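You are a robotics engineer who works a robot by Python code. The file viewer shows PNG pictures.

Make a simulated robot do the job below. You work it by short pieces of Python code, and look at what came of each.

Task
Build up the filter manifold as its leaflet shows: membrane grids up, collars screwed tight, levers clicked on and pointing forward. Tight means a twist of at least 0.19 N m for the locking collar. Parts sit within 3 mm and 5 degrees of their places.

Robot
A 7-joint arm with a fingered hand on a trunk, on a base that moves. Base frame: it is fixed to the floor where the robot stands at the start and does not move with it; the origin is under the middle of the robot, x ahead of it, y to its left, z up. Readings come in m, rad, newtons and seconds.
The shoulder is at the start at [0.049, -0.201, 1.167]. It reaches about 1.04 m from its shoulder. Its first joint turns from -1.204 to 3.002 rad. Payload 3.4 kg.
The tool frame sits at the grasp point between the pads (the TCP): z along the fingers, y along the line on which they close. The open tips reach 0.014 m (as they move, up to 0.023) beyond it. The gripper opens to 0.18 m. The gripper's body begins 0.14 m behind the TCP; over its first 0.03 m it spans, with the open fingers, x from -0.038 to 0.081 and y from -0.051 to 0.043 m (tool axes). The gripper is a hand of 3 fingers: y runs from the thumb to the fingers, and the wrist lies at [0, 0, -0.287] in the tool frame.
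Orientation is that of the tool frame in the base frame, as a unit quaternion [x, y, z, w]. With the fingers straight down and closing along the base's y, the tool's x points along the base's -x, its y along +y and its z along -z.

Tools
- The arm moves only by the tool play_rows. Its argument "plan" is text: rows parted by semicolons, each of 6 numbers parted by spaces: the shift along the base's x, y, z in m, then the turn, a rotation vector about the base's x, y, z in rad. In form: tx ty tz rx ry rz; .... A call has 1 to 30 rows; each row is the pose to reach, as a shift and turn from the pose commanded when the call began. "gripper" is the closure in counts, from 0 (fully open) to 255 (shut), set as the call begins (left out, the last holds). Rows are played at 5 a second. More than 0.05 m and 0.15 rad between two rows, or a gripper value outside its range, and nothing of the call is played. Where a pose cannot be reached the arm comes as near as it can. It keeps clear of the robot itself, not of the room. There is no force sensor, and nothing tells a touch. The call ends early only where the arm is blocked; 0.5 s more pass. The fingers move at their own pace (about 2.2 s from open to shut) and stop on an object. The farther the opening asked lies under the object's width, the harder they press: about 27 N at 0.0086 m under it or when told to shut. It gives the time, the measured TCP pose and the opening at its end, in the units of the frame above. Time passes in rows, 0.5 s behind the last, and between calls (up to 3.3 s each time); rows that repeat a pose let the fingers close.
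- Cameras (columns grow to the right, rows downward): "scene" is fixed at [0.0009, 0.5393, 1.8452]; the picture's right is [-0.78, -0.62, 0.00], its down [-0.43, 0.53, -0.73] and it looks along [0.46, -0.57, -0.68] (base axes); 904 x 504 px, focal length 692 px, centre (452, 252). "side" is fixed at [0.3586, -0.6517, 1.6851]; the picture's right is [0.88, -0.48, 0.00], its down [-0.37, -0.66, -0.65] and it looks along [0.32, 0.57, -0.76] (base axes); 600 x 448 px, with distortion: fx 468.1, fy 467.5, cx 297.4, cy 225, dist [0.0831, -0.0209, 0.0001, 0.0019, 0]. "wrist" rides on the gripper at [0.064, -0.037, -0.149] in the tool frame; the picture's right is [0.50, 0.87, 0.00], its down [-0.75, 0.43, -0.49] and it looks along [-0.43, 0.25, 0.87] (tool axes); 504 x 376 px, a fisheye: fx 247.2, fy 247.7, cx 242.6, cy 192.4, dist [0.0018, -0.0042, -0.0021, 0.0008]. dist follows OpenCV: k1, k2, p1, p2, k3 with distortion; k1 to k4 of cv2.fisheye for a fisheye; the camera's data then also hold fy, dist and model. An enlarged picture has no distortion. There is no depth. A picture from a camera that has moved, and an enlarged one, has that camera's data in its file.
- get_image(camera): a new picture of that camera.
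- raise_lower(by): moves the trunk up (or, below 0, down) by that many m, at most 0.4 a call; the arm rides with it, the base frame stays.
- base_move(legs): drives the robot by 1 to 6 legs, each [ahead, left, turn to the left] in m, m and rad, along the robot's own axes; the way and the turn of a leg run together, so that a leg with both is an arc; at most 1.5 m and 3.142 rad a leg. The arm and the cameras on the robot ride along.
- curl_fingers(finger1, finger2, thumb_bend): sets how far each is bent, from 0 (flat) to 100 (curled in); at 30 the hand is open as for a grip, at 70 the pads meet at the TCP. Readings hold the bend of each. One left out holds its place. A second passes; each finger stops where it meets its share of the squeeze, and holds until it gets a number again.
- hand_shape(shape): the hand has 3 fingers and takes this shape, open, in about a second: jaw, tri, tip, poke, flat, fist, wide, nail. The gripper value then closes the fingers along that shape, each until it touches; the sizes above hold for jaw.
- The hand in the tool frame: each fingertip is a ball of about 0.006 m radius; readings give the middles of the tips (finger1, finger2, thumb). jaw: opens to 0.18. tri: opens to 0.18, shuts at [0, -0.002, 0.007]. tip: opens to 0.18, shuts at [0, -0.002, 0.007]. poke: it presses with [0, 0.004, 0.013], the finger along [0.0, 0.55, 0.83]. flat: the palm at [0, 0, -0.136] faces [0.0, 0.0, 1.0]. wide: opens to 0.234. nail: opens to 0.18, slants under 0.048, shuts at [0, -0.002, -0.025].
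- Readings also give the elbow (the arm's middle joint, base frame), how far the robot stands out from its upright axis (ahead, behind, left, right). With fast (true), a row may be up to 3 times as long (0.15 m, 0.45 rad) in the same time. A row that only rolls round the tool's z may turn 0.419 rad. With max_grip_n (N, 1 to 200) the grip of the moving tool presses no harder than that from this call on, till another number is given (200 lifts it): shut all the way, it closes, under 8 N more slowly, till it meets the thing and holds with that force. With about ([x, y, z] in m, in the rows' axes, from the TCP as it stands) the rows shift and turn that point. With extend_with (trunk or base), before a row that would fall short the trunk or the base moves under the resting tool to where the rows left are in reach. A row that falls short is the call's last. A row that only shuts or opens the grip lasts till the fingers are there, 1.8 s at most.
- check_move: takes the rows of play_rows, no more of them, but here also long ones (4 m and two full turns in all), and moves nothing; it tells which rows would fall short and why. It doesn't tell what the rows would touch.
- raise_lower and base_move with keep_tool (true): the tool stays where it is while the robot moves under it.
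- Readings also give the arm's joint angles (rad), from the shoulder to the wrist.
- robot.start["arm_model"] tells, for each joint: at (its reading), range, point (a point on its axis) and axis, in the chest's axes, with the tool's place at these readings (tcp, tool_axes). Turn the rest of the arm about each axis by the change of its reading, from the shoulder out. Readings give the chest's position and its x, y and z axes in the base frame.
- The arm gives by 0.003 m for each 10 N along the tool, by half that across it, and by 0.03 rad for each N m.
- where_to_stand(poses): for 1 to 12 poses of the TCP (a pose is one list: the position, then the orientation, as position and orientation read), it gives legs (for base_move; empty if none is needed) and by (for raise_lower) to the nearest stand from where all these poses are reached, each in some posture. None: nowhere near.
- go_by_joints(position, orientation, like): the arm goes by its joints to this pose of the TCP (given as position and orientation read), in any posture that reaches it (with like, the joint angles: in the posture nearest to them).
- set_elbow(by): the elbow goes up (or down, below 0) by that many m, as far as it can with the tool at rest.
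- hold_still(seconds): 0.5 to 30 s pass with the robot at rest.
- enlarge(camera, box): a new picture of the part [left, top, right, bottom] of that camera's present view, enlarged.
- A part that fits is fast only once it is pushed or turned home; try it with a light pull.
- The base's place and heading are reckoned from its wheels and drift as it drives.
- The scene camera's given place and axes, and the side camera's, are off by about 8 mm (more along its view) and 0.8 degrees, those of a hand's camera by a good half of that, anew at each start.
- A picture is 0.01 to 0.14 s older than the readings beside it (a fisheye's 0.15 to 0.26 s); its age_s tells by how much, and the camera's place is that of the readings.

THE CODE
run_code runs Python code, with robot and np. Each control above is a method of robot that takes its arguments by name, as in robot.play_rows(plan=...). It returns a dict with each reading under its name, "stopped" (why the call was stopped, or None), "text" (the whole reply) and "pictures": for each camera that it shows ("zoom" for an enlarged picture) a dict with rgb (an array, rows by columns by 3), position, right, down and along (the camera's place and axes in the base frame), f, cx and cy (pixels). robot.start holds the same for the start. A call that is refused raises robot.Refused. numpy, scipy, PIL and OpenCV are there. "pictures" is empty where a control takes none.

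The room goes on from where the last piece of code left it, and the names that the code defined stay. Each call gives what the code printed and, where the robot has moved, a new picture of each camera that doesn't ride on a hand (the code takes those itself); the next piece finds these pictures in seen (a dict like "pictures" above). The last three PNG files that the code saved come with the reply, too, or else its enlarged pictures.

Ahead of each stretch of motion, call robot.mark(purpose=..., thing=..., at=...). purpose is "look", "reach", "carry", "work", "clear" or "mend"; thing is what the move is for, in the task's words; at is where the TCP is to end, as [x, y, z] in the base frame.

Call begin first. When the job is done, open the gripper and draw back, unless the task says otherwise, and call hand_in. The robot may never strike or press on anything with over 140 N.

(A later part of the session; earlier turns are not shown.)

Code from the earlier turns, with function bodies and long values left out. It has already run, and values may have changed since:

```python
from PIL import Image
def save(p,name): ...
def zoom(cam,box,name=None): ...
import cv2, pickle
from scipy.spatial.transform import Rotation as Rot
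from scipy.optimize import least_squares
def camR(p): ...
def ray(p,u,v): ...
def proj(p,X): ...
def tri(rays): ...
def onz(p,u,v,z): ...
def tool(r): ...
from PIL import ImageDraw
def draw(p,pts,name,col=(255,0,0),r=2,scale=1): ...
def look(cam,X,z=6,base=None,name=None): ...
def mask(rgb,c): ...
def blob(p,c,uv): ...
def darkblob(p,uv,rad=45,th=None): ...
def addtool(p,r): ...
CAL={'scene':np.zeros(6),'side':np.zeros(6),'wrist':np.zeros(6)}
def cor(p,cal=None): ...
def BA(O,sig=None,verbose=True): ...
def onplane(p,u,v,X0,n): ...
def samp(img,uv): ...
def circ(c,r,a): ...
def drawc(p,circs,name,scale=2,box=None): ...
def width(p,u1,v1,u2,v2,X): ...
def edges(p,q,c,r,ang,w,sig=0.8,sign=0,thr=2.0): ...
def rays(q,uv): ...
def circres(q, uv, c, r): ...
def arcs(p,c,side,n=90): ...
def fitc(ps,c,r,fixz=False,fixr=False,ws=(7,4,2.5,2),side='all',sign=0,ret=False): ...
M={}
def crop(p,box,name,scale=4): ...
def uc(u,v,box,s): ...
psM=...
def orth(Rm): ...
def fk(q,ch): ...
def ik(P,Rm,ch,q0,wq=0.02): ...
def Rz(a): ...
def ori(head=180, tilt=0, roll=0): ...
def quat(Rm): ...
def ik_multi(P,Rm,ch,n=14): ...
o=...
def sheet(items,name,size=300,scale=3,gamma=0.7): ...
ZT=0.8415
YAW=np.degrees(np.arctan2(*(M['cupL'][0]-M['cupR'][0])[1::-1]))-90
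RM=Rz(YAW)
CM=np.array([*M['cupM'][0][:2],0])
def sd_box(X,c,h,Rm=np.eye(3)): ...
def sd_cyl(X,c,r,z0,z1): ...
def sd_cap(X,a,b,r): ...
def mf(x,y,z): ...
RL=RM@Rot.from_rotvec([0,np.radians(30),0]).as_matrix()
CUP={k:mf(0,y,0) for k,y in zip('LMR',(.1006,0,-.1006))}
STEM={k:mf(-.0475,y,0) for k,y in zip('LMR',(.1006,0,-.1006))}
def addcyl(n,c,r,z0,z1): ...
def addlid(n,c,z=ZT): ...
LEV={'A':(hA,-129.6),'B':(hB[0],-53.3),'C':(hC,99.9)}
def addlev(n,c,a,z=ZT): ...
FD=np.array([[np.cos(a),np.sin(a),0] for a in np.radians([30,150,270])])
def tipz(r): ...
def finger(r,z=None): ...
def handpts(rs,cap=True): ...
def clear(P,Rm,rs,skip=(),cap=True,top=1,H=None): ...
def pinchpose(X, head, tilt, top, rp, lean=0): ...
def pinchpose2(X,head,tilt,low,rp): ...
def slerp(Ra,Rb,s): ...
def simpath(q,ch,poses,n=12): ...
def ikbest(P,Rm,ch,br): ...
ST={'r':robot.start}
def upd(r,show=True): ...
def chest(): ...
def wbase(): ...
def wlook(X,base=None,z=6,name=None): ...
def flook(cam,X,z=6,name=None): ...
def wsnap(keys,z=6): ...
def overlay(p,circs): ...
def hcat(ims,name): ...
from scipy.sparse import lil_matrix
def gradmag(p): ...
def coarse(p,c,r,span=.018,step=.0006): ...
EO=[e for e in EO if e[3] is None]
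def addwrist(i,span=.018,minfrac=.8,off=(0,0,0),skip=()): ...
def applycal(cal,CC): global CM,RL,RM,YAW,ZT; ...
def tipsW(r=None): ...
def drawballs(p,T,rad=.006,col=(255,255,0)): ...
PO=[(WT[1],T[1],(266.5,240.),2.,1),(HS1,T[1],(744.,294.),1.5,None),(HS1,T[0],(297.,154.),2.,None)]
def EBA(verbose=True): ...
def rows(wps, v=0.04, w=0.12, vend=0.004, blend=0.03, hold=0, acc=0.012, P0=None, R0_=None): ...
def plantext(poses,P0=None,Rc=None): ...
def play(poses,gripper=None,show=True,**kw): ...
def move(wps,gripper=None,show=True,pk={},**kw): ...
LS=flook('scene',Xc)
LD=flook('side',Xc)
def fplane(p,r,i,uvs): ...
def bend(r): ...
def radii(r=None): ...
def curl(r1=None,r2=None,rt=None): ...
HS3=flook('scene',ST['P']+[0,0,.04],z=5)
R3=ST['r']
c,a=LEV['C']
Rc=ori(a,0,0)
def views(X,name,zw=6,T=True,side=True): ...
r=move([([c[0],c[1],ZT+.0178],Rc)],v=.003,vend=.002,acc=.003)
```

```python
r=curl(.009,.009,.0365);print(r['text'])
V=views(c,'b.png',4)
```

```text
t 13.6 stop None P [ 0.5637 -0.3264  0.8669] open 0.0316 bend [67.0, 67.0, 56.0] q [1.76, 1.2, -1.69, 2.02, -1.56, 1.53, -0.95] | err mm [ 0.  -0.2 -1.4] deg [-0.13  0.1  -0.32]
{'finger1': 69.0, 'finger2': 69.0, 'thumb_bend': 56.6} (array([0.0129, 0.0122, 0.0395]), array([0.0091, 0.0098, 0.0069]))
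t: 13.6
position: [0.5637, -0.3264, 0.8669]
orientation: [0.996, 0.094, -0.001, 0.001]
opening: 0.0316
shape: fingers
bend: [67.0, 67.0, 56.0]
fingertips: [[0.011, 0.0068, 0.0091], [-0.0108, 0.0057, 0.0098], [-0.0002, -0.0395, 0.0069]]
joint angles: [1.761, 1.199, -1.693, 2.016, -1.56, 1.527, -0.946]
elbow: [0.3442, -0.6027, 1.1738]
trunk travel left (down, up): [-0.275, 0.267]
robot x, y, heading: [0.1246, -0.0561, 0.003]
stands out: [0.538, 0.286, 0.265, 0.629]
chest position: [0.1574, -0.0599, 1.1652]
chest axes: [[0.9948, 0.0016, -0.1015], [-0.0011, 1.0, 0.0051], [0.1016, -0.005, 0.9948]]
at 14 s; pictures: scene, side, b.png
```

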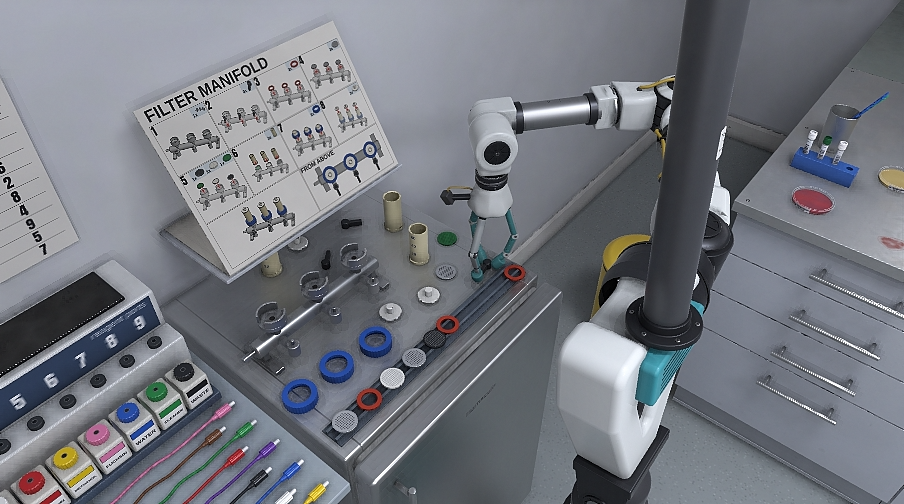

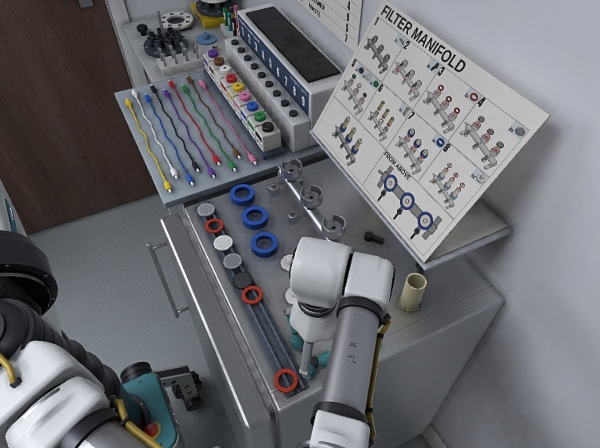

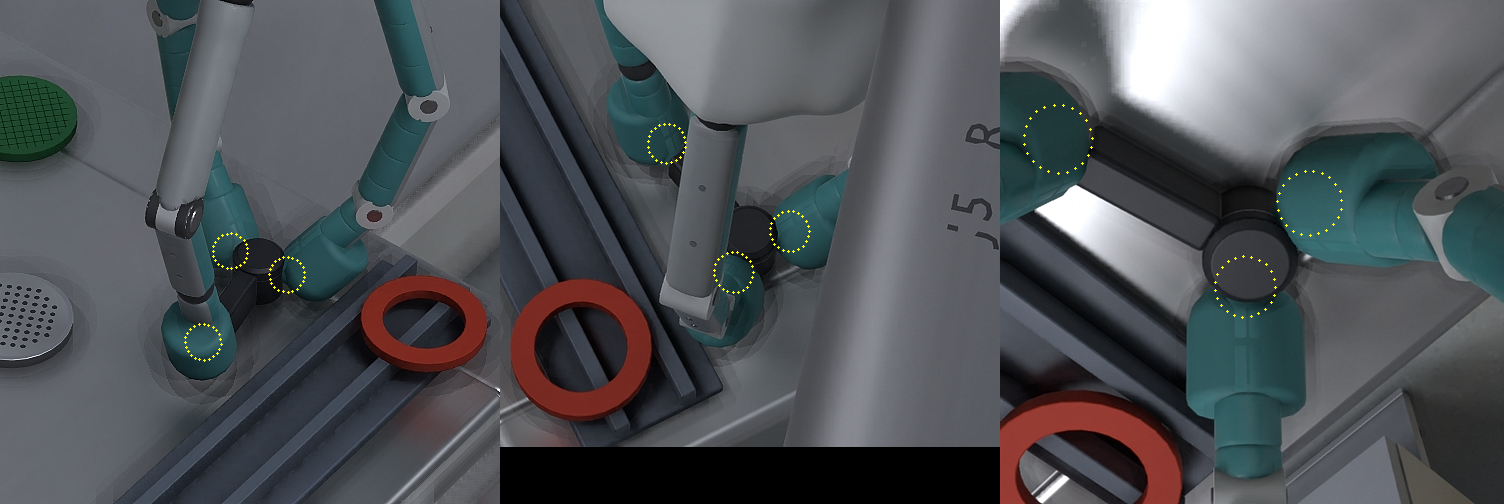

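```python
fplane(HS3,R3,1,[('base',(555,57),0),('pip',(613,197),.008),('dip',(575,292),.007),('caplow',(528,364),0)])
fplane(V[0],ST['r'],1,[('pip',(200+428,106),.008),('dip',(200+374,216),.007)])
# stems from start pictures
def stemtop(k):
    c=M['valve'+k][0]+[0,0,.010];return c
print([ (k,M['valve'+k][0],M['cup'+k][0]) for k in 'LMR'])
print(tri([ray(cor(psM[0]),*uc(68,350,(380,190),6)),ray(cor(psM[1]),*uc(513,449,(230,160),6))]),fitc(psM,M['valveM'][0],.003,ws=(3,2),side='near'))
def rebuild():
    global YAW,RM,CM,RL,CUP,STEM
    YAW=np.degrees(np.arctan2(*(M['cupL'][0]-M['cupR'][0])[1::-1]))-90;RM=Rz(YAW);CM=np.array([*M['cupM'][0][:2],0]);RL=RM@Rot.from_rotvec([0,np.radians(30),0]).as_matrix()
    CUP={k:M['cup'+k][0].copy() for k in 'LMR'};STEM={k:CUP[k]+RM@[-.047,0,-.0396] for k in 'LMR'}
rebuild();print(YAW,STEM)
G0=(ST['P'].copy(),ST['R'].copy());VG=V
robot.mark(purpose='carry',thing='lever',at=(STEM['L']+[0,0,.006]).tolist())
Rs=ori(180+YAW,0,0)
r=move([([c[0],c[1],ZT+.10],Rc),([STEM['L'][0]-.01,STEM['L'][1]-.01,.97],Rs),(STEM['L']+[0,0,.0164+.008],Rs)],blend=.04);print(radii())
V=views(STEM['L']+[0,0,.005],'b.png',4)
```

```text
base 0.0384 -0.136
   pip 0.0635 -0.0727
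   dip 0.0508 -0.023
   caplow 0.0338 0.0216
   pip 0.0543 -0.0723
   dip 0.0395 -0.0226
[('L', array([0.6897, 0.0813, 0.9023]), array([0.7358, 0.0803, 0.9519])), ('M', array([ 0.6861, -0.0178,  0.902 ]), array([ 0.7325, -0.0196,  0.9518])), ('R', array([ 0.6821, -0.118 ,  0.9027]), array([ 0.7293, -0.1195,  0.9517]))]
(array([ 0.6854, -0.0183,  0.9133]), [np.float64(0.00012935631704504128), np.float64(0.00012935631704470046)]) (array([ 0.6856, -0.0179,  0.9032]), np.float64(0.002907391911328375), 0.1, 1.0)
-1.8687278707622 {'L': array([0.6888, 0.0819, 0.9123]), 'M': array([ 0.6856, -0.018 ,  0.9122]), 'R': array([ 0.6823, -0.1179,  0.9121])}
t 17.6 stop None P [0.6899 0.0822 0.9362] open 0.0312 bend [67.0, 66.0, 56.0] q [1.78, 0.07, -1.58, 1.18, -1.47, 1.61, -1.99] | err mm [ 1.1  0.3 -0.5] deg [-0.   -0.16 -0.24]
(array([0.0119, 0.0134, 0.0377]), array([0.0089, 0.0101, 0.0071]))
at 18 s; pictures: scene, side, b.png
```

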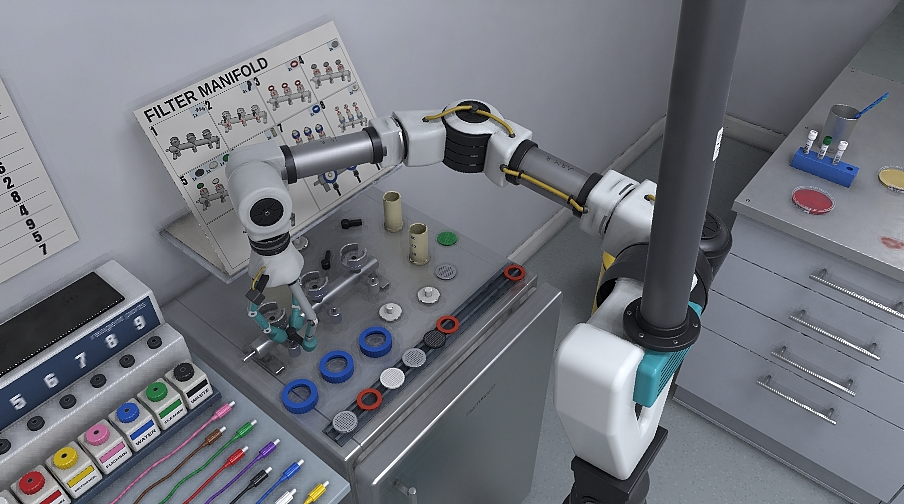

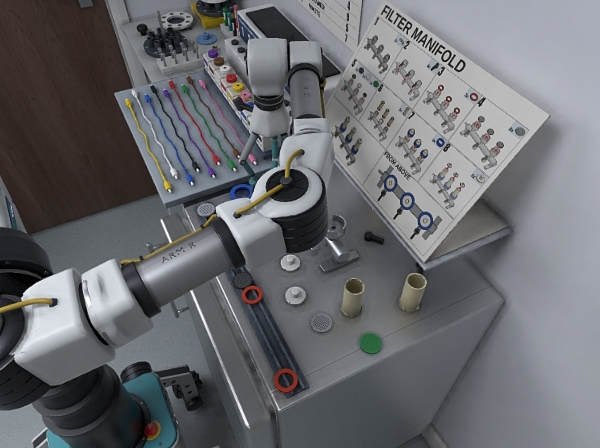

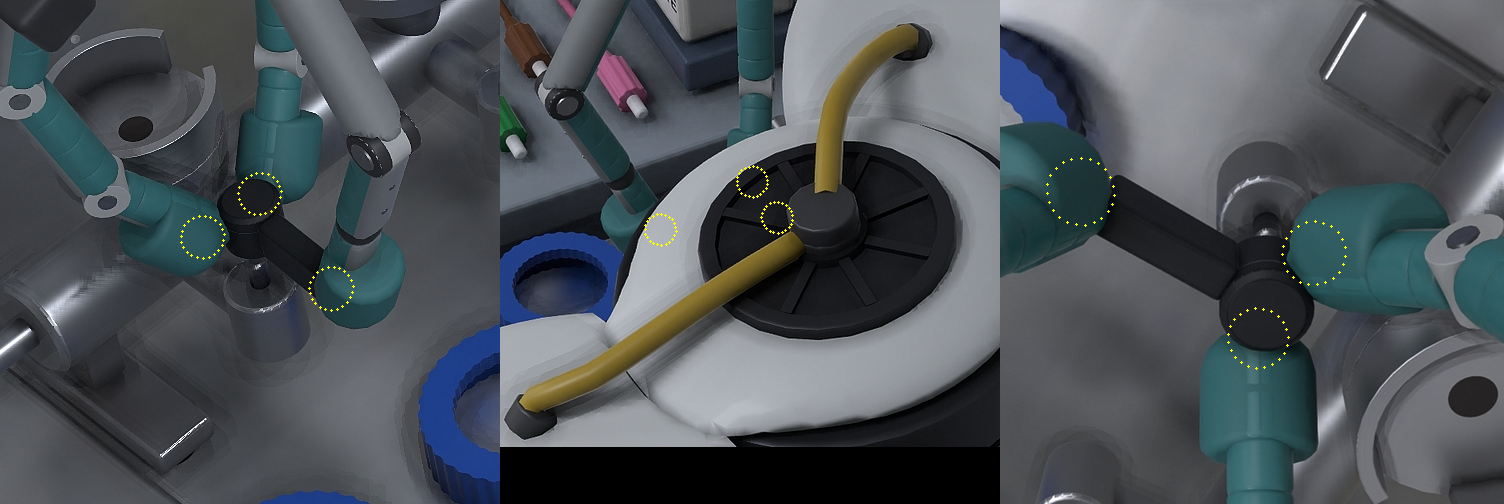

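```python
d=wsnap(['cupL','cupM','gas1','white','lid1'],4);addwrist(3,.004)
def gam(p,g=.55): return (255*(p['rgb']/255)**g).astype(np.uint8)
X=STEM['L']+[-.008,0,.008]
pw=wlook(X,z=6);ps=flook('scene',X)
Image.fromarray(gam(pw)).resize((1008,1008),Image.BICUBIC).save('a.png');crop(ps,(340,140,580,380),'b.png',4)
```

```text
3 cupL [0.9 4.  0. ] [ 2.9  1.7 -3.1] 34
3 cupM [0.3 5.  0. ] [ 2.8  1.4 -3.8] 54
3 gas1 [5.1 3.3 0. ] [ 2.7  1.7 -5.3] 89
3 white [5.1 4.6 0. ] [ 2.9  1.8 -5. ] 90
3 lid1 [2.5 6.5 0. ] [ 3.   1.7 -4.7] 67
at 18 s; pictures: a.png, b.png
```

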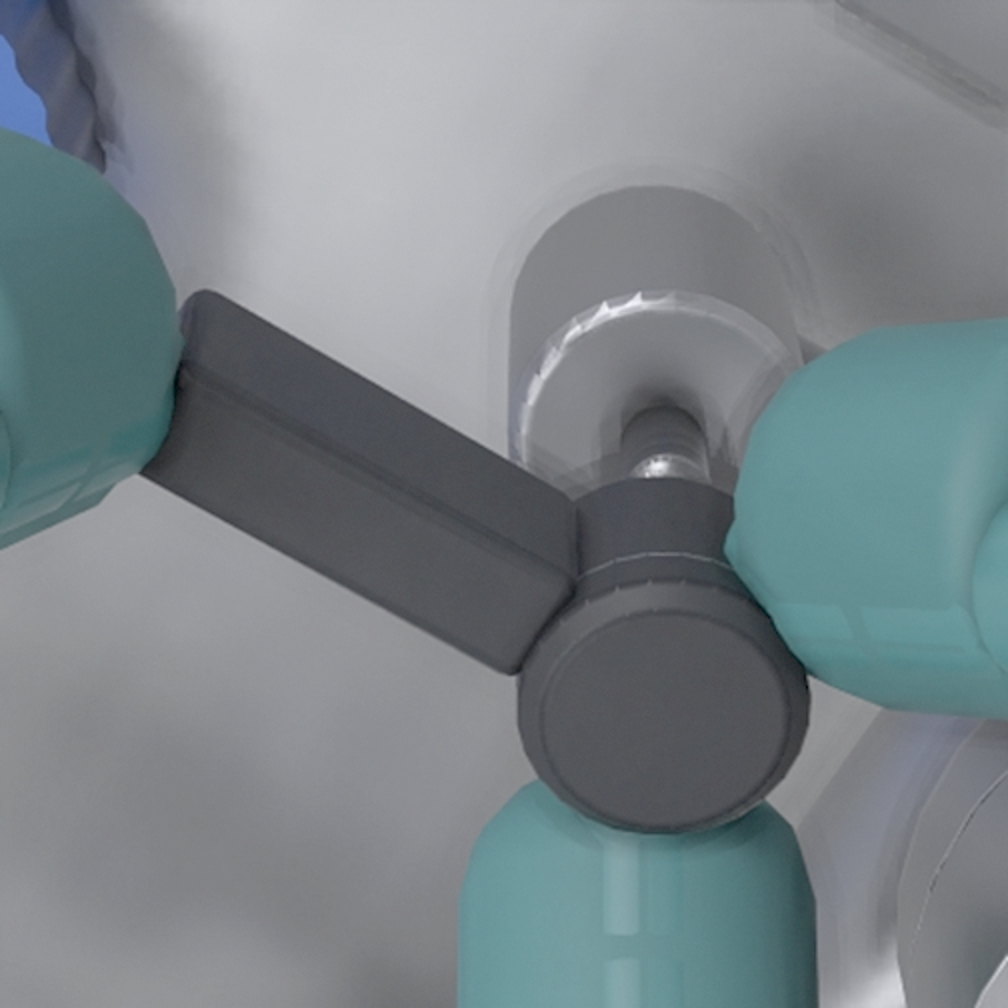

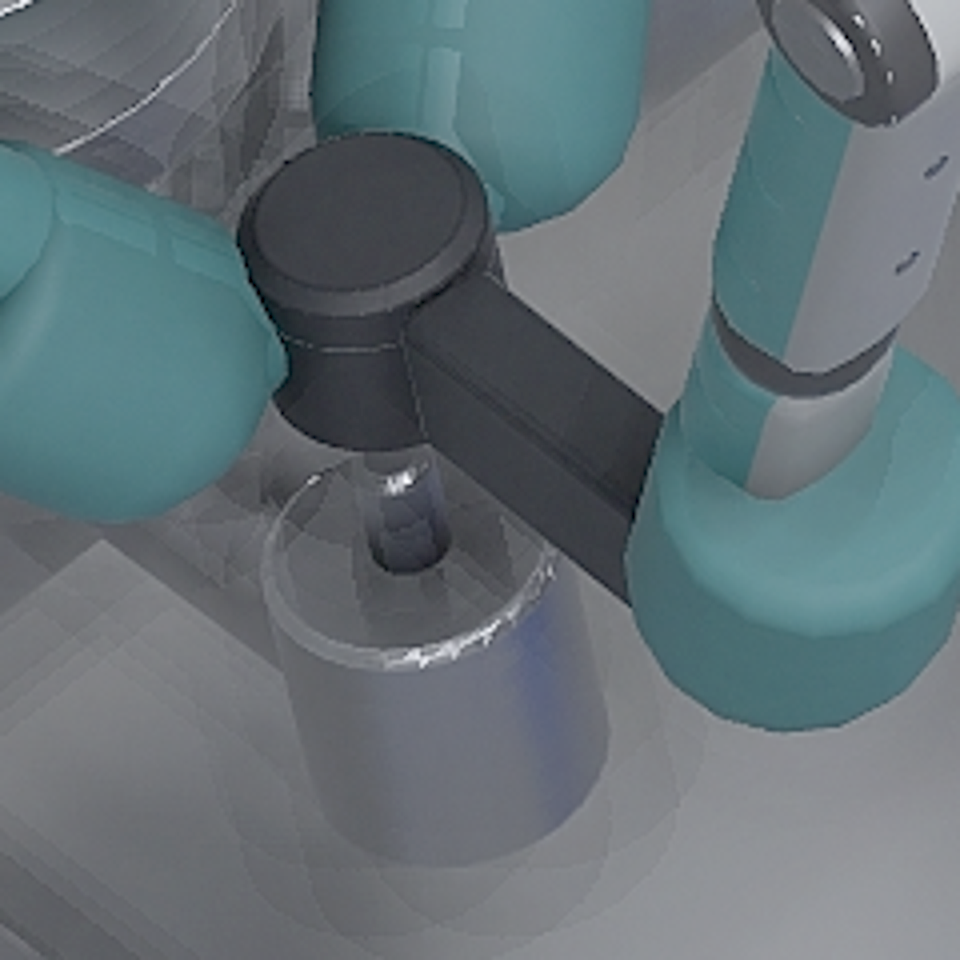

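```python
cal,CC=EBA()
```

```text
{'scene': [-5.4, -1.7, -0.9, -0.4, -25.7, -11.3], 'side': [-3.3, -4.6, -2.7, 1.0, 4.2, -2.9], 'wrist': [-4.5, -3.7, -5.3, 4.2, -5.8, -6.5]} sd [0.32 0.4  0.45 1.15 1.   1.12 0.51 0.49 0.5  0.06]
pose noise [[ 0.56  0.14 -0.11 -0.36 -1.22  0.32]
 [ 0.64 -0.    0.73  0.99 -2.95 -1.15]
 [ 0.12 -0.67  0.53 -1.12 -1.34 -0.92]
 [-0.12  0.71 -1.26  1.2   2.21  2.52]]
rms px 0.23759585287257817 pts [-4.  -0.6 -1.2 -1.5  1.5 -0. ]
cupL [0.7388 0.0823 0.95   0.0255] [ 3.   1.9 -2. ]
cupM [ 0.7351 -0.0182  0.9501  0.0255] [ 2.6  1.4 -1.7]
cupR [ 0.7315 -0.1186  0.9502  0.0255] [ 2.2  0.8 -1.5]
fun1 [ 0.6902 -0.2622  0.9316  0.019 ] [ 1.4  0.1 -1.2]
fun2 [ 0.8007 -0.309   0.9315  0.019 ] [ 1.7 -0.6 -1. ]
gas1 [0.5272 0.0708 0.8653 0.0212] [ 2.   2.5 -2.5]
gas2 [ 0.5235 -0.143   0.8656  0.0212] [ 1.   1.3 -1.8]
gas3 [ 0.5002 -0.3356  0.866   0.0212] [ 0.1  0.2 -1.3]
green [ 0.6799 -0.3451  0.8537  0.0213] [ 0.9 -0.5 -1.2]
lid1 [ 0.6332 -0.1056  0.8594  0.0214] [ 1.7  1.1 -1.9]
lid2 [ 0.6027 -0.1848  0.8596  0.0215] [ 1.3  0.7 -1.8]
white [0.5251 0.0136 0.8654 0.0212] [ 1.8  2.2 -2.3]
at 18 s; pictures: none, as the robot has not moved
```

```python
_cor=cor
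def cor(p,cal=None):
    if cal is None and p.get('grp') is not None and 'N' in p['grp']: return _cor(p,{'wrist':CAL['wrist']+p['grp']['N']})
    return _cor(p,cal)
def wbase():
    p=robot.get_image(camera='wrist')['pictures']['wrist'];p['cam']='wrist';addtool(p,ST['r'])
    if ST.get('gt')!=ST['r']['t']: ST['gt']=ST['r']['t'];ST['grp']={}
    p['grp']=ST['grp'];return p
def wlook(X,base=None,z=6,name=None):
    base=base or wbase();p=look('wrist',X,z=z,base=cor(base),name=name);addtool(p,ST['r']);p['grp']=base['grp'];return p
PN=[.001]*3+[.003]*3
def EBA(verbose=True):
    keys=sorted(set(e[0] for e in EO));ids=sorted(set(e[3] for e in EO if e[3] is not None));nk=len(keys)
    x0=np.concatenate([CAL['scene'],CAL['side'],CAL['wrist']]+[np.r_[M[k][0],M[k][1]] for k in keys]+[np.zeros(6*len(ids))])
    pri=np.array([.007]*3+[.009]*3+[.007]*3+[.009]*3+[.004]*3+[.005]*3);pp=np.tile(PN,len(ids))
    def un(x): return {'scene':x[:6],'side':x[6:12],'wrist':x[12:18]},x[18:18+4*nk].reshape(-1,4),x[18+4*nk:].reshape(-1,6)
    sub=[e[2][::3] for e in EO]
    def res(x):
        cal,C,N=un(x);r=[x[:18]/pri,N.ravel()/pp]
        for p,X,uv,s,_ in PO: r.append((proj(cor(p,cal),X)[0]-uv)/s)
        for (k,p,_,i),e in zip(EO,sub):
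            cc=cal if i is None else {'wrist':cal['wrist']+N[ids.index(i)]}
            c=C[keys.index(k)];r.append(circres(cor(p,cc),e,c[:3],c[3])/0.5)
        return np.concatenate(r)
    n=len(res(x0));J=lil_matrix((n,len(x0)));J[np.arange(18),np.arange(18)]=1
    for j in range(6*len(ids)): J[18+j,18+4*nk+j]=1
    o=18+6*len(ids);o1=o
    for p,*_ in PO: b={'scene':0,'side':6,'wrist':12}[p['cam']];J[o:o+2,b:b+6]=1;o+=2
    o0=o
    for (k,p,_,i),e in zip(EO,sub):
        b={'scene':0,'side':6,'wrist':12}[p['cam']];J[o:o+len(e),b:b+6]=1;j=18+4*keys.index(k);J[o:o+len(e),j:j+4]=1
        if i is not None: j=18+4*nk+6*ids.index(i);J[o:o+len(e),j:j+6]=1
        o+=len(e)
    from scipy.optimize._numdiff import approx_derivative,group_columns
    Js=J.tocsr();gr=group_columns(Js);x=x0.copy()
    for it in range(7):
        r=res(x);Jm=approx_derivative(res,x,method='2-point',abs_step=1e-7,sparsity=(Js,gr)).toarray()
        w=np.ones(n)
        if it>2: w[o0:]=1/(1+r[o0:]**2)
        H=Jm.T@(Jm*w[:,None]);x=x-np.linalg.solve(H,Jm.T@(w*r))
    cal,C,N=un(x);sd=np.sqrt(np.diag(np.linalg.inv(H)))
    if verbose:
        print({k:np.round(v*1000,1).tolist() for k,v in cal.items()},'sd',np.round(sd[12:22]*1000,2));print('pose noise',np.round(N*1000,2))
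        r=res(x);print('rms px',np.sqrt(np.mean(r[o0:]**2))*.5,'pts',np.round(r[o1:o0],1))
        for k,c in zip(keys,C): print(k,c,np.round((c[:3]-M[k][0])*1000,1))
    return cal,dict(zip(keys,C))
PO=[(p,X,uv,s*1.5,i) for p,X,uv,s,i in PO]
cal,CC=EBA();applycal(cal,CC);rebuild()
def resect(keys,z=4,span=.005,show=True):
    b=wbase();g=b['grp'];g.pop('N',None);obs=[]
    for k in keys:
        X=M[k][0];u,v=proj(cor(b),X)[0]
        if not(20<u<484 and 10<v<366 and (X-b['position'])@b['along']>0.5*np.linalg.norm(X-b['position'])): continue
        dist=np.linalg.norm(X-b['position']);p=wlook(X,b,z=float(np.clip(504/(247/dist*M[k][1]*3.2),2.5,6)))
        c=coarse(p,X,M[k][1],span,span/14)
        c,_,E=fitc([p],c,M[k][1],fixz=True,fixr=True,ws=(5,3),ret=True);c2,_,E=fitc([p],c,M[k][1],fixr=True,ws=(2.5,2),ret=True)
        if E and len(E[0][1])>=36 and np.linalg.norm(c2-X)<.010: obs.append((k,p,E[0][1],c2-X))
    def f(x): return np.concatenate([x/PN]+[circres(_cor(p,{'wrist':CAL['wrist']+x}),e[::2],M[k][0],M[k][1])/.6 for k,p,e,_ in obs])
    s=least_squares(f,np.zeros(6),x_scale=1e-3);s=least_squares(f,s.x,loss='soft_l1',x_scale=1e-3);g['N']=s.x;g['obs']=obs
    if show: print('resect N',np.round(s.x*1000,1),[(k,len(e),np.round(d*1000,1).tolist(),round(float(np.sqrt(np.mean(circres(cor(p),e,M[k][0],M[k][1])**2))),1)) for k,p,e,d in obs])
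    return b
b=resect(['cupL','cupM','gas1','white','lid1']);pw['grp']=b['grp']
```

```text
{'scene': [0.9, -3.9, 1.1, 1.0, -21.6, -11.2], 'side': [-2.5, -4.6, -2.3, 1.2, 5.5, -1.5], 'wrist': [-5.2, -3.7, -5.1, 4.3, -4.9, -3.6]} sd [0.58 0.53 0.89 1.62 1.81 2.23 1.07 1.05 0.81 0.06]
pose noise [[ 1.13  0.91 -0.52 -1.44 -2.52 -0.96]
 [ 1.37 -0.43  1.22  2.1  -3.37 -0.96]
 [ 0.54 -1.34  0.66  1.13 -2.4   0.68]
 [-0.77  1.27 -1.95  1.19  1.33  1.67]]
rms px 0.20613238455045835 pts [-1.1 -0.3 -1.  -0.9  0.8 -0.1]
cupL [0.7375 0.0814 0.951  0.0255] [ 1.7  1.1 -1. ]
cupM [ 0.734  -0.0188  0.951   0.0255] [ 1.5  0.8 -0.9]
cupR [ 0.7306 -0.119   0.9509  0.0255] [ 1.3  0.5 -0.7]
fun1 [ 0.6898 -0.2622  0.9322  0.019 ] [ 0.9  0.1 -0.7]
fun2 [ 0.8002 -0.3088  0.932   0.019 ] [ 1.3 -0.3 -0.6]
gas1 [0.5262 0.0696 0.8664 0.0212] [ 1.   1.3 -1.4]
gas2 [ 0.523  -0.1437  0.8663  0.0212] [ 0.5  0.7 -1.1]
gas3 [ 0.5002 -0.3357  0.8664  0.0211] [ 0.2  0.1 -1. ]
green [ 0.6798 -0.345   0.854   0.0212] [ 0.8 -0.3 -0.9]
lid1 [ 0.6325 -0.106   0.8601  0.0214] [ 1.1  0.6 -1.2]
lid2 [ 0.6022 -0.1851  0.8602  0.0214] [ 0.8  0.4 -1.1]
white [0.5242 0.0125 0.8664 0.0212] [ 0.9  1.1 -1.4]
scale 1.0033530223208804 rot [-0.0632 -0.0392 -0.1003] ZT 0.8494648906940869
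resect N [-1.2  1.  -2.2  1.8 -0.1  2. ] [('cupL', 54, [1.2, 0.4, -2.7], 0.2), ('cupM', 53, [0.9, 0.3, -2.8], 0.4), ('gas1', 89, [0.7, 0.9, -3.0], 0.3), ('white', 90, [0.8, 0.9, -2.9], 0.2), ('lid1', 68, [0.7, 1.2, -2.5], 0.3)]
at 18 s; pictures: 188_zoom.png, 189_zoom.png, 190_zoom.png
```

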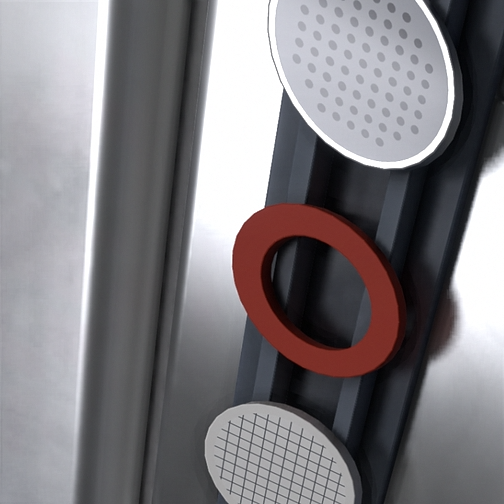

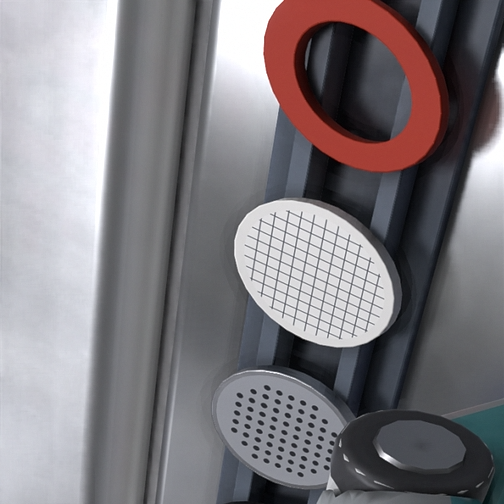

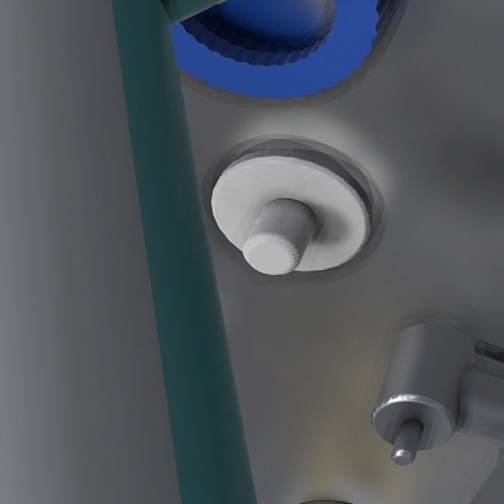

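```python
def edgepts(p,q,X,Tn,w,sig=.8,thr=1.5,g=.6):
    img=cv2.GaussianBlur((255*(p['rgb']/255.)**g).astype(np.float32),(0,0),sig)
    uv=proj(q,X);t=proj(q,X+Tn*1e-5)-uv;t/=np.linalg.norm(t,axis=1)[:,None];n=np.stack([t[:,1],-t[:,0]],1)
    s=np.arange(-w-1,w+1.01,.25);prof=0
    for dt in (-1,0,1): prof=prof+samp(img,uv[:,None]+n[:,None]*s[None,:,None]+dt*t[:,None])/3
    G=np.linalg.norm(prof[:,4:]-prof[:,:-4],axis=2);ss=s[2:-2];j=G.argmax(1);i=np.arange(len(X));H,W=img.shape[:2]
    ok=(j>0)&(j<len(ss)-1)&(G[i,j]>thr)&(uv[:,0]>3)&(uv[:,0]<W-3)&(uv[:,1]>3)&(uv[:,1]<H-3)
    jj=np.clip(j,1,len(ss)-2);a,b,c=G[i,jj-1],G[i,jj],G[i,jj+1];d=np.clip(.5*(a-c)/(a-2*b+c-1e-9),-1,1)
    e=uv+n*(ss[jj]+d*.25)[:,None]
    # drop points that lie on the teal fingers
    a=samp(p['rgb'].astype(np.float32),np.stack([e+3*n,e-3*n],1));teal=((a[...,1]>1.35*a[...,0]+4)&(a[...,2]>1.3*a[...,0]+4)&(np.abs(a[...,1]-a[...,2])<.25*a[...,1])).all(1)
    return e,n,ok&~teal
def cpts(r,z,a): return np.stack([r*np.cos(a),r*np.sin(a),z+0*a],1),np.stack([-np.sin(a),np.cos(a),0*a],1)
def lpts(A,B,n): A=np.array(A,float);B=np.array(B,float);return A+np.linspace(0,1,n)[:,None]*(B-A),np.tile((B-A)/np.linalg.norm(B-A),(n,1))
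def posefit(ps,model,c,Rm,ws=(6,4,2.5,2),rotprior=.3,show=None,posprior=.02,scale=2):
    qs=[cor(p) for p in ps];c=np.array(c,float);ci,Ri=c.copy(),Rm.copy()
    rp=np.ones(3)*rotprior
    for w in ws:
        D=[]
        for p,q in zip(ps,qs):
            cur=model(Rm.T@(q['position']-c));X=np.concatenate([x for x,t in cur]);Tn=np.concatenate([t for x,t in cur])
            e,n,ok=edgepts(p,q,X@Rm.T+c,Tn@Rm.T,w*max(1,q['f']/np.linalg.norm(q['position']-c)/5000));D.append((q,X,e,n,ok))
        def un(x): return ci+x[:3],Rot.from_rotvec(x[3:]).as_matrix()@Ri
        def f(x):
            cc,RR=un(x);return np.concatenate([((proj(q,X[ok]@RR.T+cc)-e[ok])*n[ok]).sum(1) for q,X,e,n,ok in D if ok.any()]+[x[:3]/posprior,x[3:]/rp])
        s=least_squares(f,np.r_[c-ci,Rot.from_matrix(Rm@Ri.T).as_rotvec()],loss='cauchy',f_scale=max(.6,w/4),x_scale=np.array([1e-3]*3+[.02]*3));c,Rm=un(s.x)
    res=f(s.x)[:-6]
    if show:
        ims=[]
        for p,(q,X,e,n,ok) in zip(ps,D):
            uv=proj(q,X@Rm.T+c);lo=uv.min(0);hi=uv.max(0);m=(lo+hi)/2;h=max(hi-lo)*.65;k=250/h
            im=Image.fromarray(gam(p,.6)).transform((500,500),Image.EXTENT,(m[0]-h+.5,m[1]-h+.5,m[0]+h+.5,m[1]+h+.5),Image.BICUBIC);d=ImageDraw.Draw(im)
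            for (u,v),o,ee,nn,u0 in zip((uv-m+h)*k,ok,e,n,uv): d.ellipse([u-1,v-1,u+1,v+1],fill=(0,255,0) if o and abs((u0-ee)@nn)<1 else (255,0,0))
            ims.append(np.array(im))
        hcat(ims,show)
    return c,Rm,(len(res),round(float((abs(res)<1).mean()),2))
LH,LR=.0165,.0088
def levmodel(cam):
    a0=np.arctan2(cam[1],cam[0]);full=np.linspace(0,2*np.pi,40,endpoint=False);near=a0+np.linspace(-1.45,1.45,24);near=near[np.abs((near+np.pi)%(2*np.pi)-np.pi)>.55]
    s=np.sign(cam[1])
    return [cpts(LR,LH-.0014,full),cpts(LR,0,near),lpts([.011,s*.0037,.0003],[.034,s*.0037,.0003],14),lpts([.011,-s*.0037,.0132],[.034,-s*.0037,.0132],14)]
def rep(c,Rm): return 'c %s yaw %.1f tilt(axis xy deg) %s'%(np.round(c,4),np.degrees(np.arctan2(Rm[1,0],Rm[0,0])),np.round(np.degrees(Rm[:2,2]),1))
print(rep(*(o:=posefit([LS,LD],levmodel,[.5642,-.3262,ZT],Rz(101),show='c.png'))[:2]),o[2])
ht=tri([ray(cor(pw),*uc(664,718,(0,0),2)),ray(cor(ps),*uc(362,213,(340,140),4))]);print(ht)
o=posefit([pw,ps],levmodel,ht[0]-[0,0,LH],Rz(178),show='a.png');print(rep(*o[:2]),o[2]);LV=o
def valvemodel(cam):
    a0=np.arctan2(cam[1],cam[0]);near=a0+np.linspace(-1.4,1.4,24)
    return [cpts(.003,0,near[2:-2]),cpts(.0104,-.0007,near)]
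o=posefit([pw,ps],valvemodel,STEM['L']-[0,0,.0095],np.eye(3),rotprior=1e-4,show='b.png');print(o[0],o[2],STEM['L'],ST['P'])
```

```text
c [ 0.5643 -0.3262  0.8498] yaw 101.6 tilt(axis xy deg) [0.1 0.3] (168, 0.93)
(array([0.6914, 0.0795, 0.9356]), [np.float64(0.0005398329171788687), np.float64(0.0005398329171790141)])
c [0.6912 0.0792 0.9193] yaw 176.1 tilt(axis xy deg) [ 1.7 -0.7] (98, 0.47)
[0.6905 0.083  0.9021] (69, 0.61) [0.6905 0.083  0.9114] [0.6899 0.0822 0.9362]
at 18 s; pictures: c.png, a.png, b.png
```

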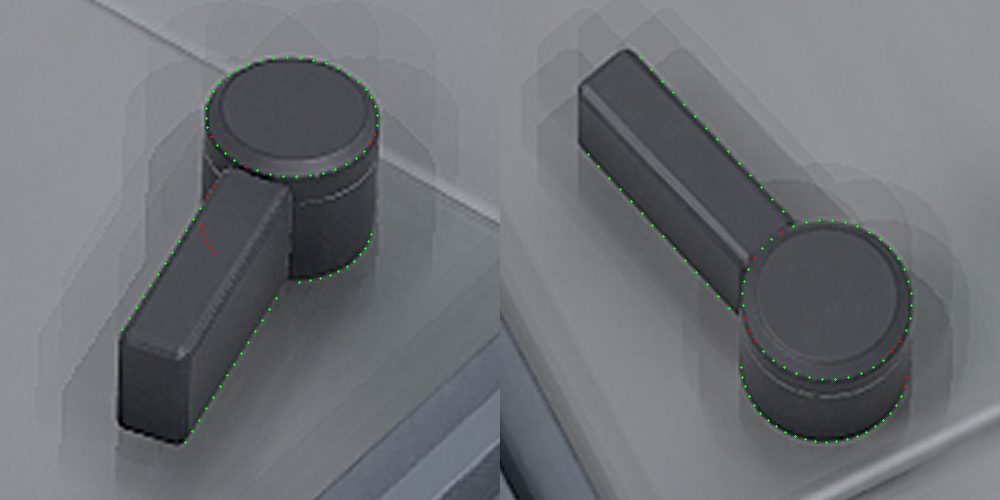

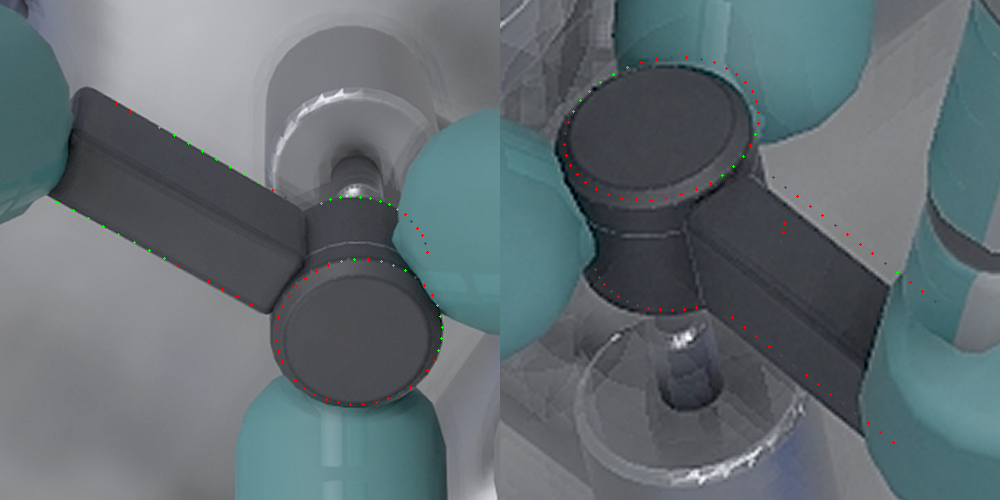

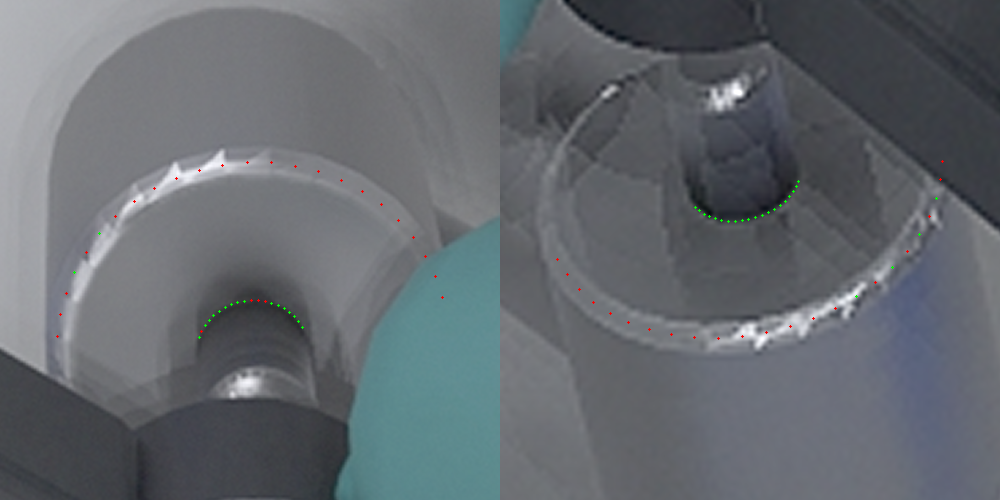

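```python
X=STEM['L']+[-.008,0,.008]
pw2=wlook(X,z=6);ps2=flook('scene',X)
for nm,pp in (('old',[pw,ps]),('new',[pw2,ps2])):
    for p in pp:
        o=posefit([p],levmodel,LV[0],LV[1],ws=(10,6,4,2.5,2),rotprior=.02,posprior=.001);print(nm,p['cam'],rep(*o[:2]),o[2])
o=posefit([pw2,ps2],levmodel,LV[0],LV[1],ws=(10,6,4,2.5,2),show='a.png');print(rep(*o[:2]),o[2])
print(pw2['f'],pw2['cx'],pw2['cy'],pw['f'],pw['cx'],pw['cy'],ps['cx'],ps2['cx'],ps['cy'],ps2['cy'])
Image.fromarray(gam(pw2)).resize((1008,1008),Image.BICUBIC).save('b.png');crop(ps2,(340,140,580,380),'c.png',4)
```

```text
old wrist c [0.6902 0.0806 0.9233] yaw 175.7 tilt(axis xy deg) [ 0.9 -0.2] (75, 0.88)
old scene c [0.6915 0.0802 0.9193] yaw 176.0 tilt(axis xy deg) [ 0.4 -0.2] (75, 0.93)
new wrist c [0.6901 0.0805 0.9229] yaw 175.7 tilt(axis xy deg) [ 1.2 -0.2] (76, 0.89)
new scene c [0.6915 0.0802 0.9193] yaw 176.0 tilt(axis xy deg) [ 0.3 -0.2] (75, 0.95)
c [0.6902 0.0804 0.9227] yaw 175.6 tilt(axis xy deg) [ 1.4 -0.3] (126, 0.63)
1431.2 249.5 404.9 1433.3 280.0 393.4 1394.9 1394.9 -274.8 -274.8
at 18 s; pictures: a.png, b.png, c.png
```

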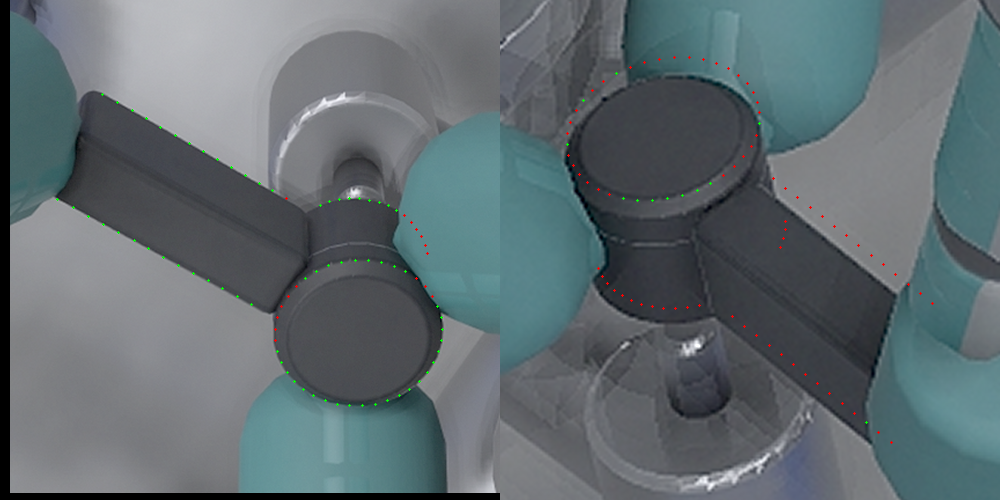

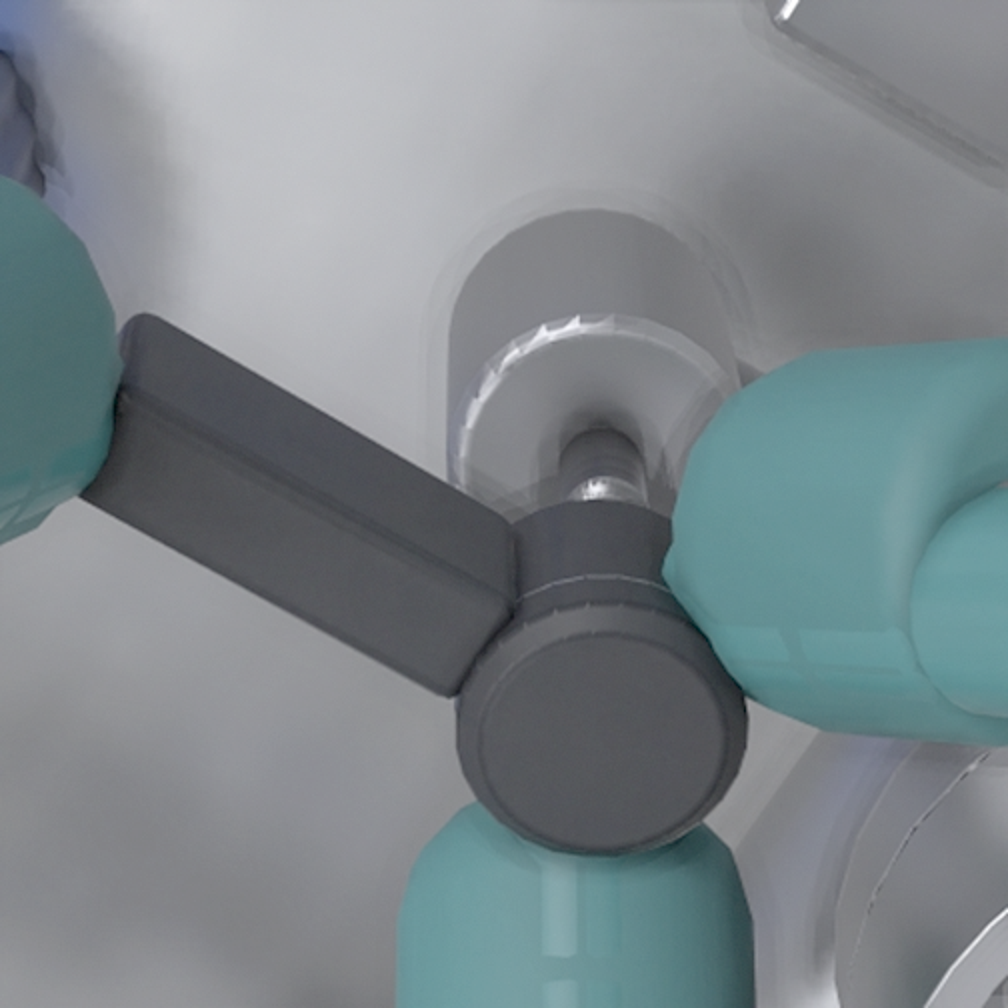

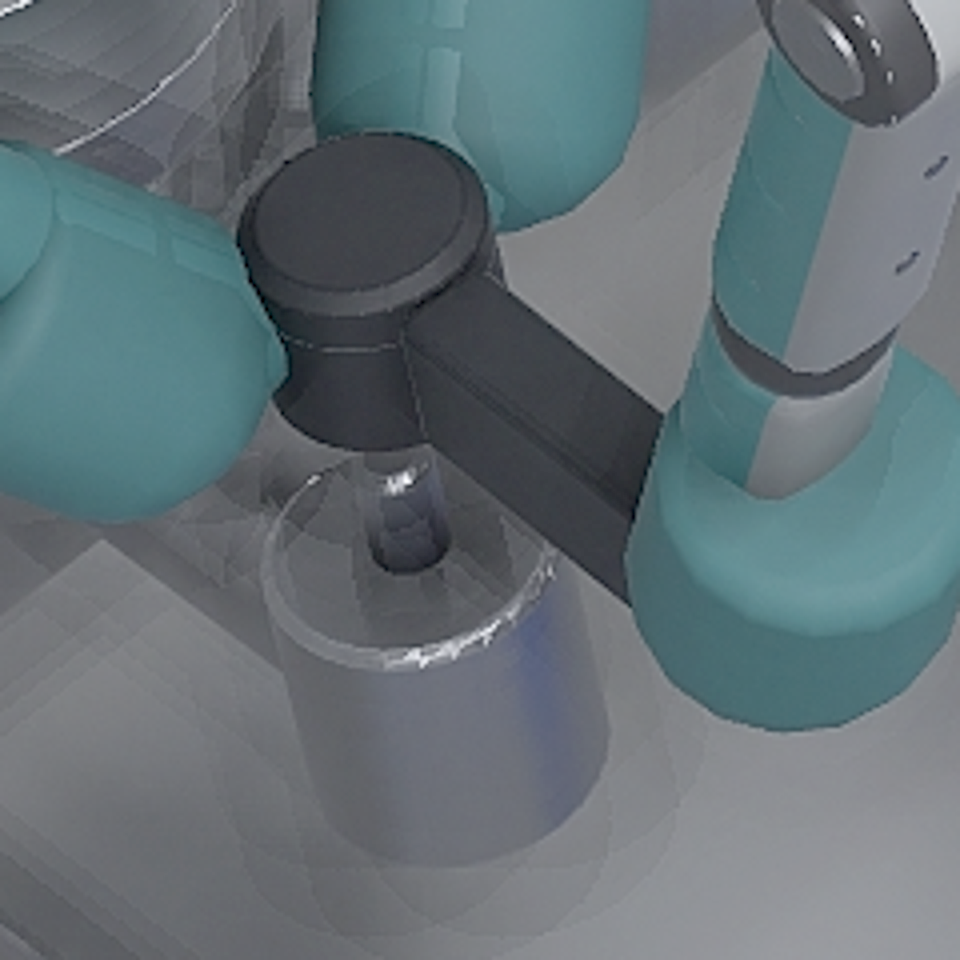

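```python
upd(robot.hold_still(seconds=0.5));print(radii())
b=resect(['cupL','cupM','gas1','white','lid1'])
pw=wlook(X,z=6);ps=flook('scene',X)
o=posefit([pw,ps],levmodel,LV[0],LV[1],ws=(10,6,4,2.5,2),show='a.png');print(rep(*o[:2]),o[2]);LV=o
o=posefit([pw,ps],valvemodel,STEM['L']-[0,0,.0095],np.eye(3),rotprior=1e-4,show='b.png');print(o[0],o[2],STEM['L'],ST['P'])
```

```text
t 18.1 stop None P [0.6898 0.0826 0.9365] open 0.0312 bend [67.0, 66.0, 56.0] q [1.78, 0.07, -1.58, 1.18, -1.47, 1.61, -1.99] | err mm [ 1.   0.7 -0.2] deg [ 0.08 -0.24 -0.24]
(array([0.0119, 0.0134, 0.0377]), array([0.0089, 0.0101, 0.0071]))
resect N [ 0.1 -0.1  0.7  1.8 -0.8  0.5] [('cupL', 55, [-0.3, 0.2, 0.3], 0.2), ('cupM', 54, [-0.4, 0.1, 0.2], 0.4), ('gas1', 88, [-0.8, 0.5, 0.3], 0.3), ('white', 90, [-0.6, 0.5, 0.5], 0.2), ('lid1', 61, [-0.6, 1.0, 0.8], 0.3)]
c [0.6918 0.0809 0.9197] yaw 175.9 tilt(axis xy deg) [ 0.3 -0.5] (152, 0.89)
[0.6903 0.0831 0.9023] (66, 0.7) [0.6905 0.083  0.9114] [0.6898 0.0826 0.9365]
at 18 s; pictures: scene, side, a.png, b.png
```

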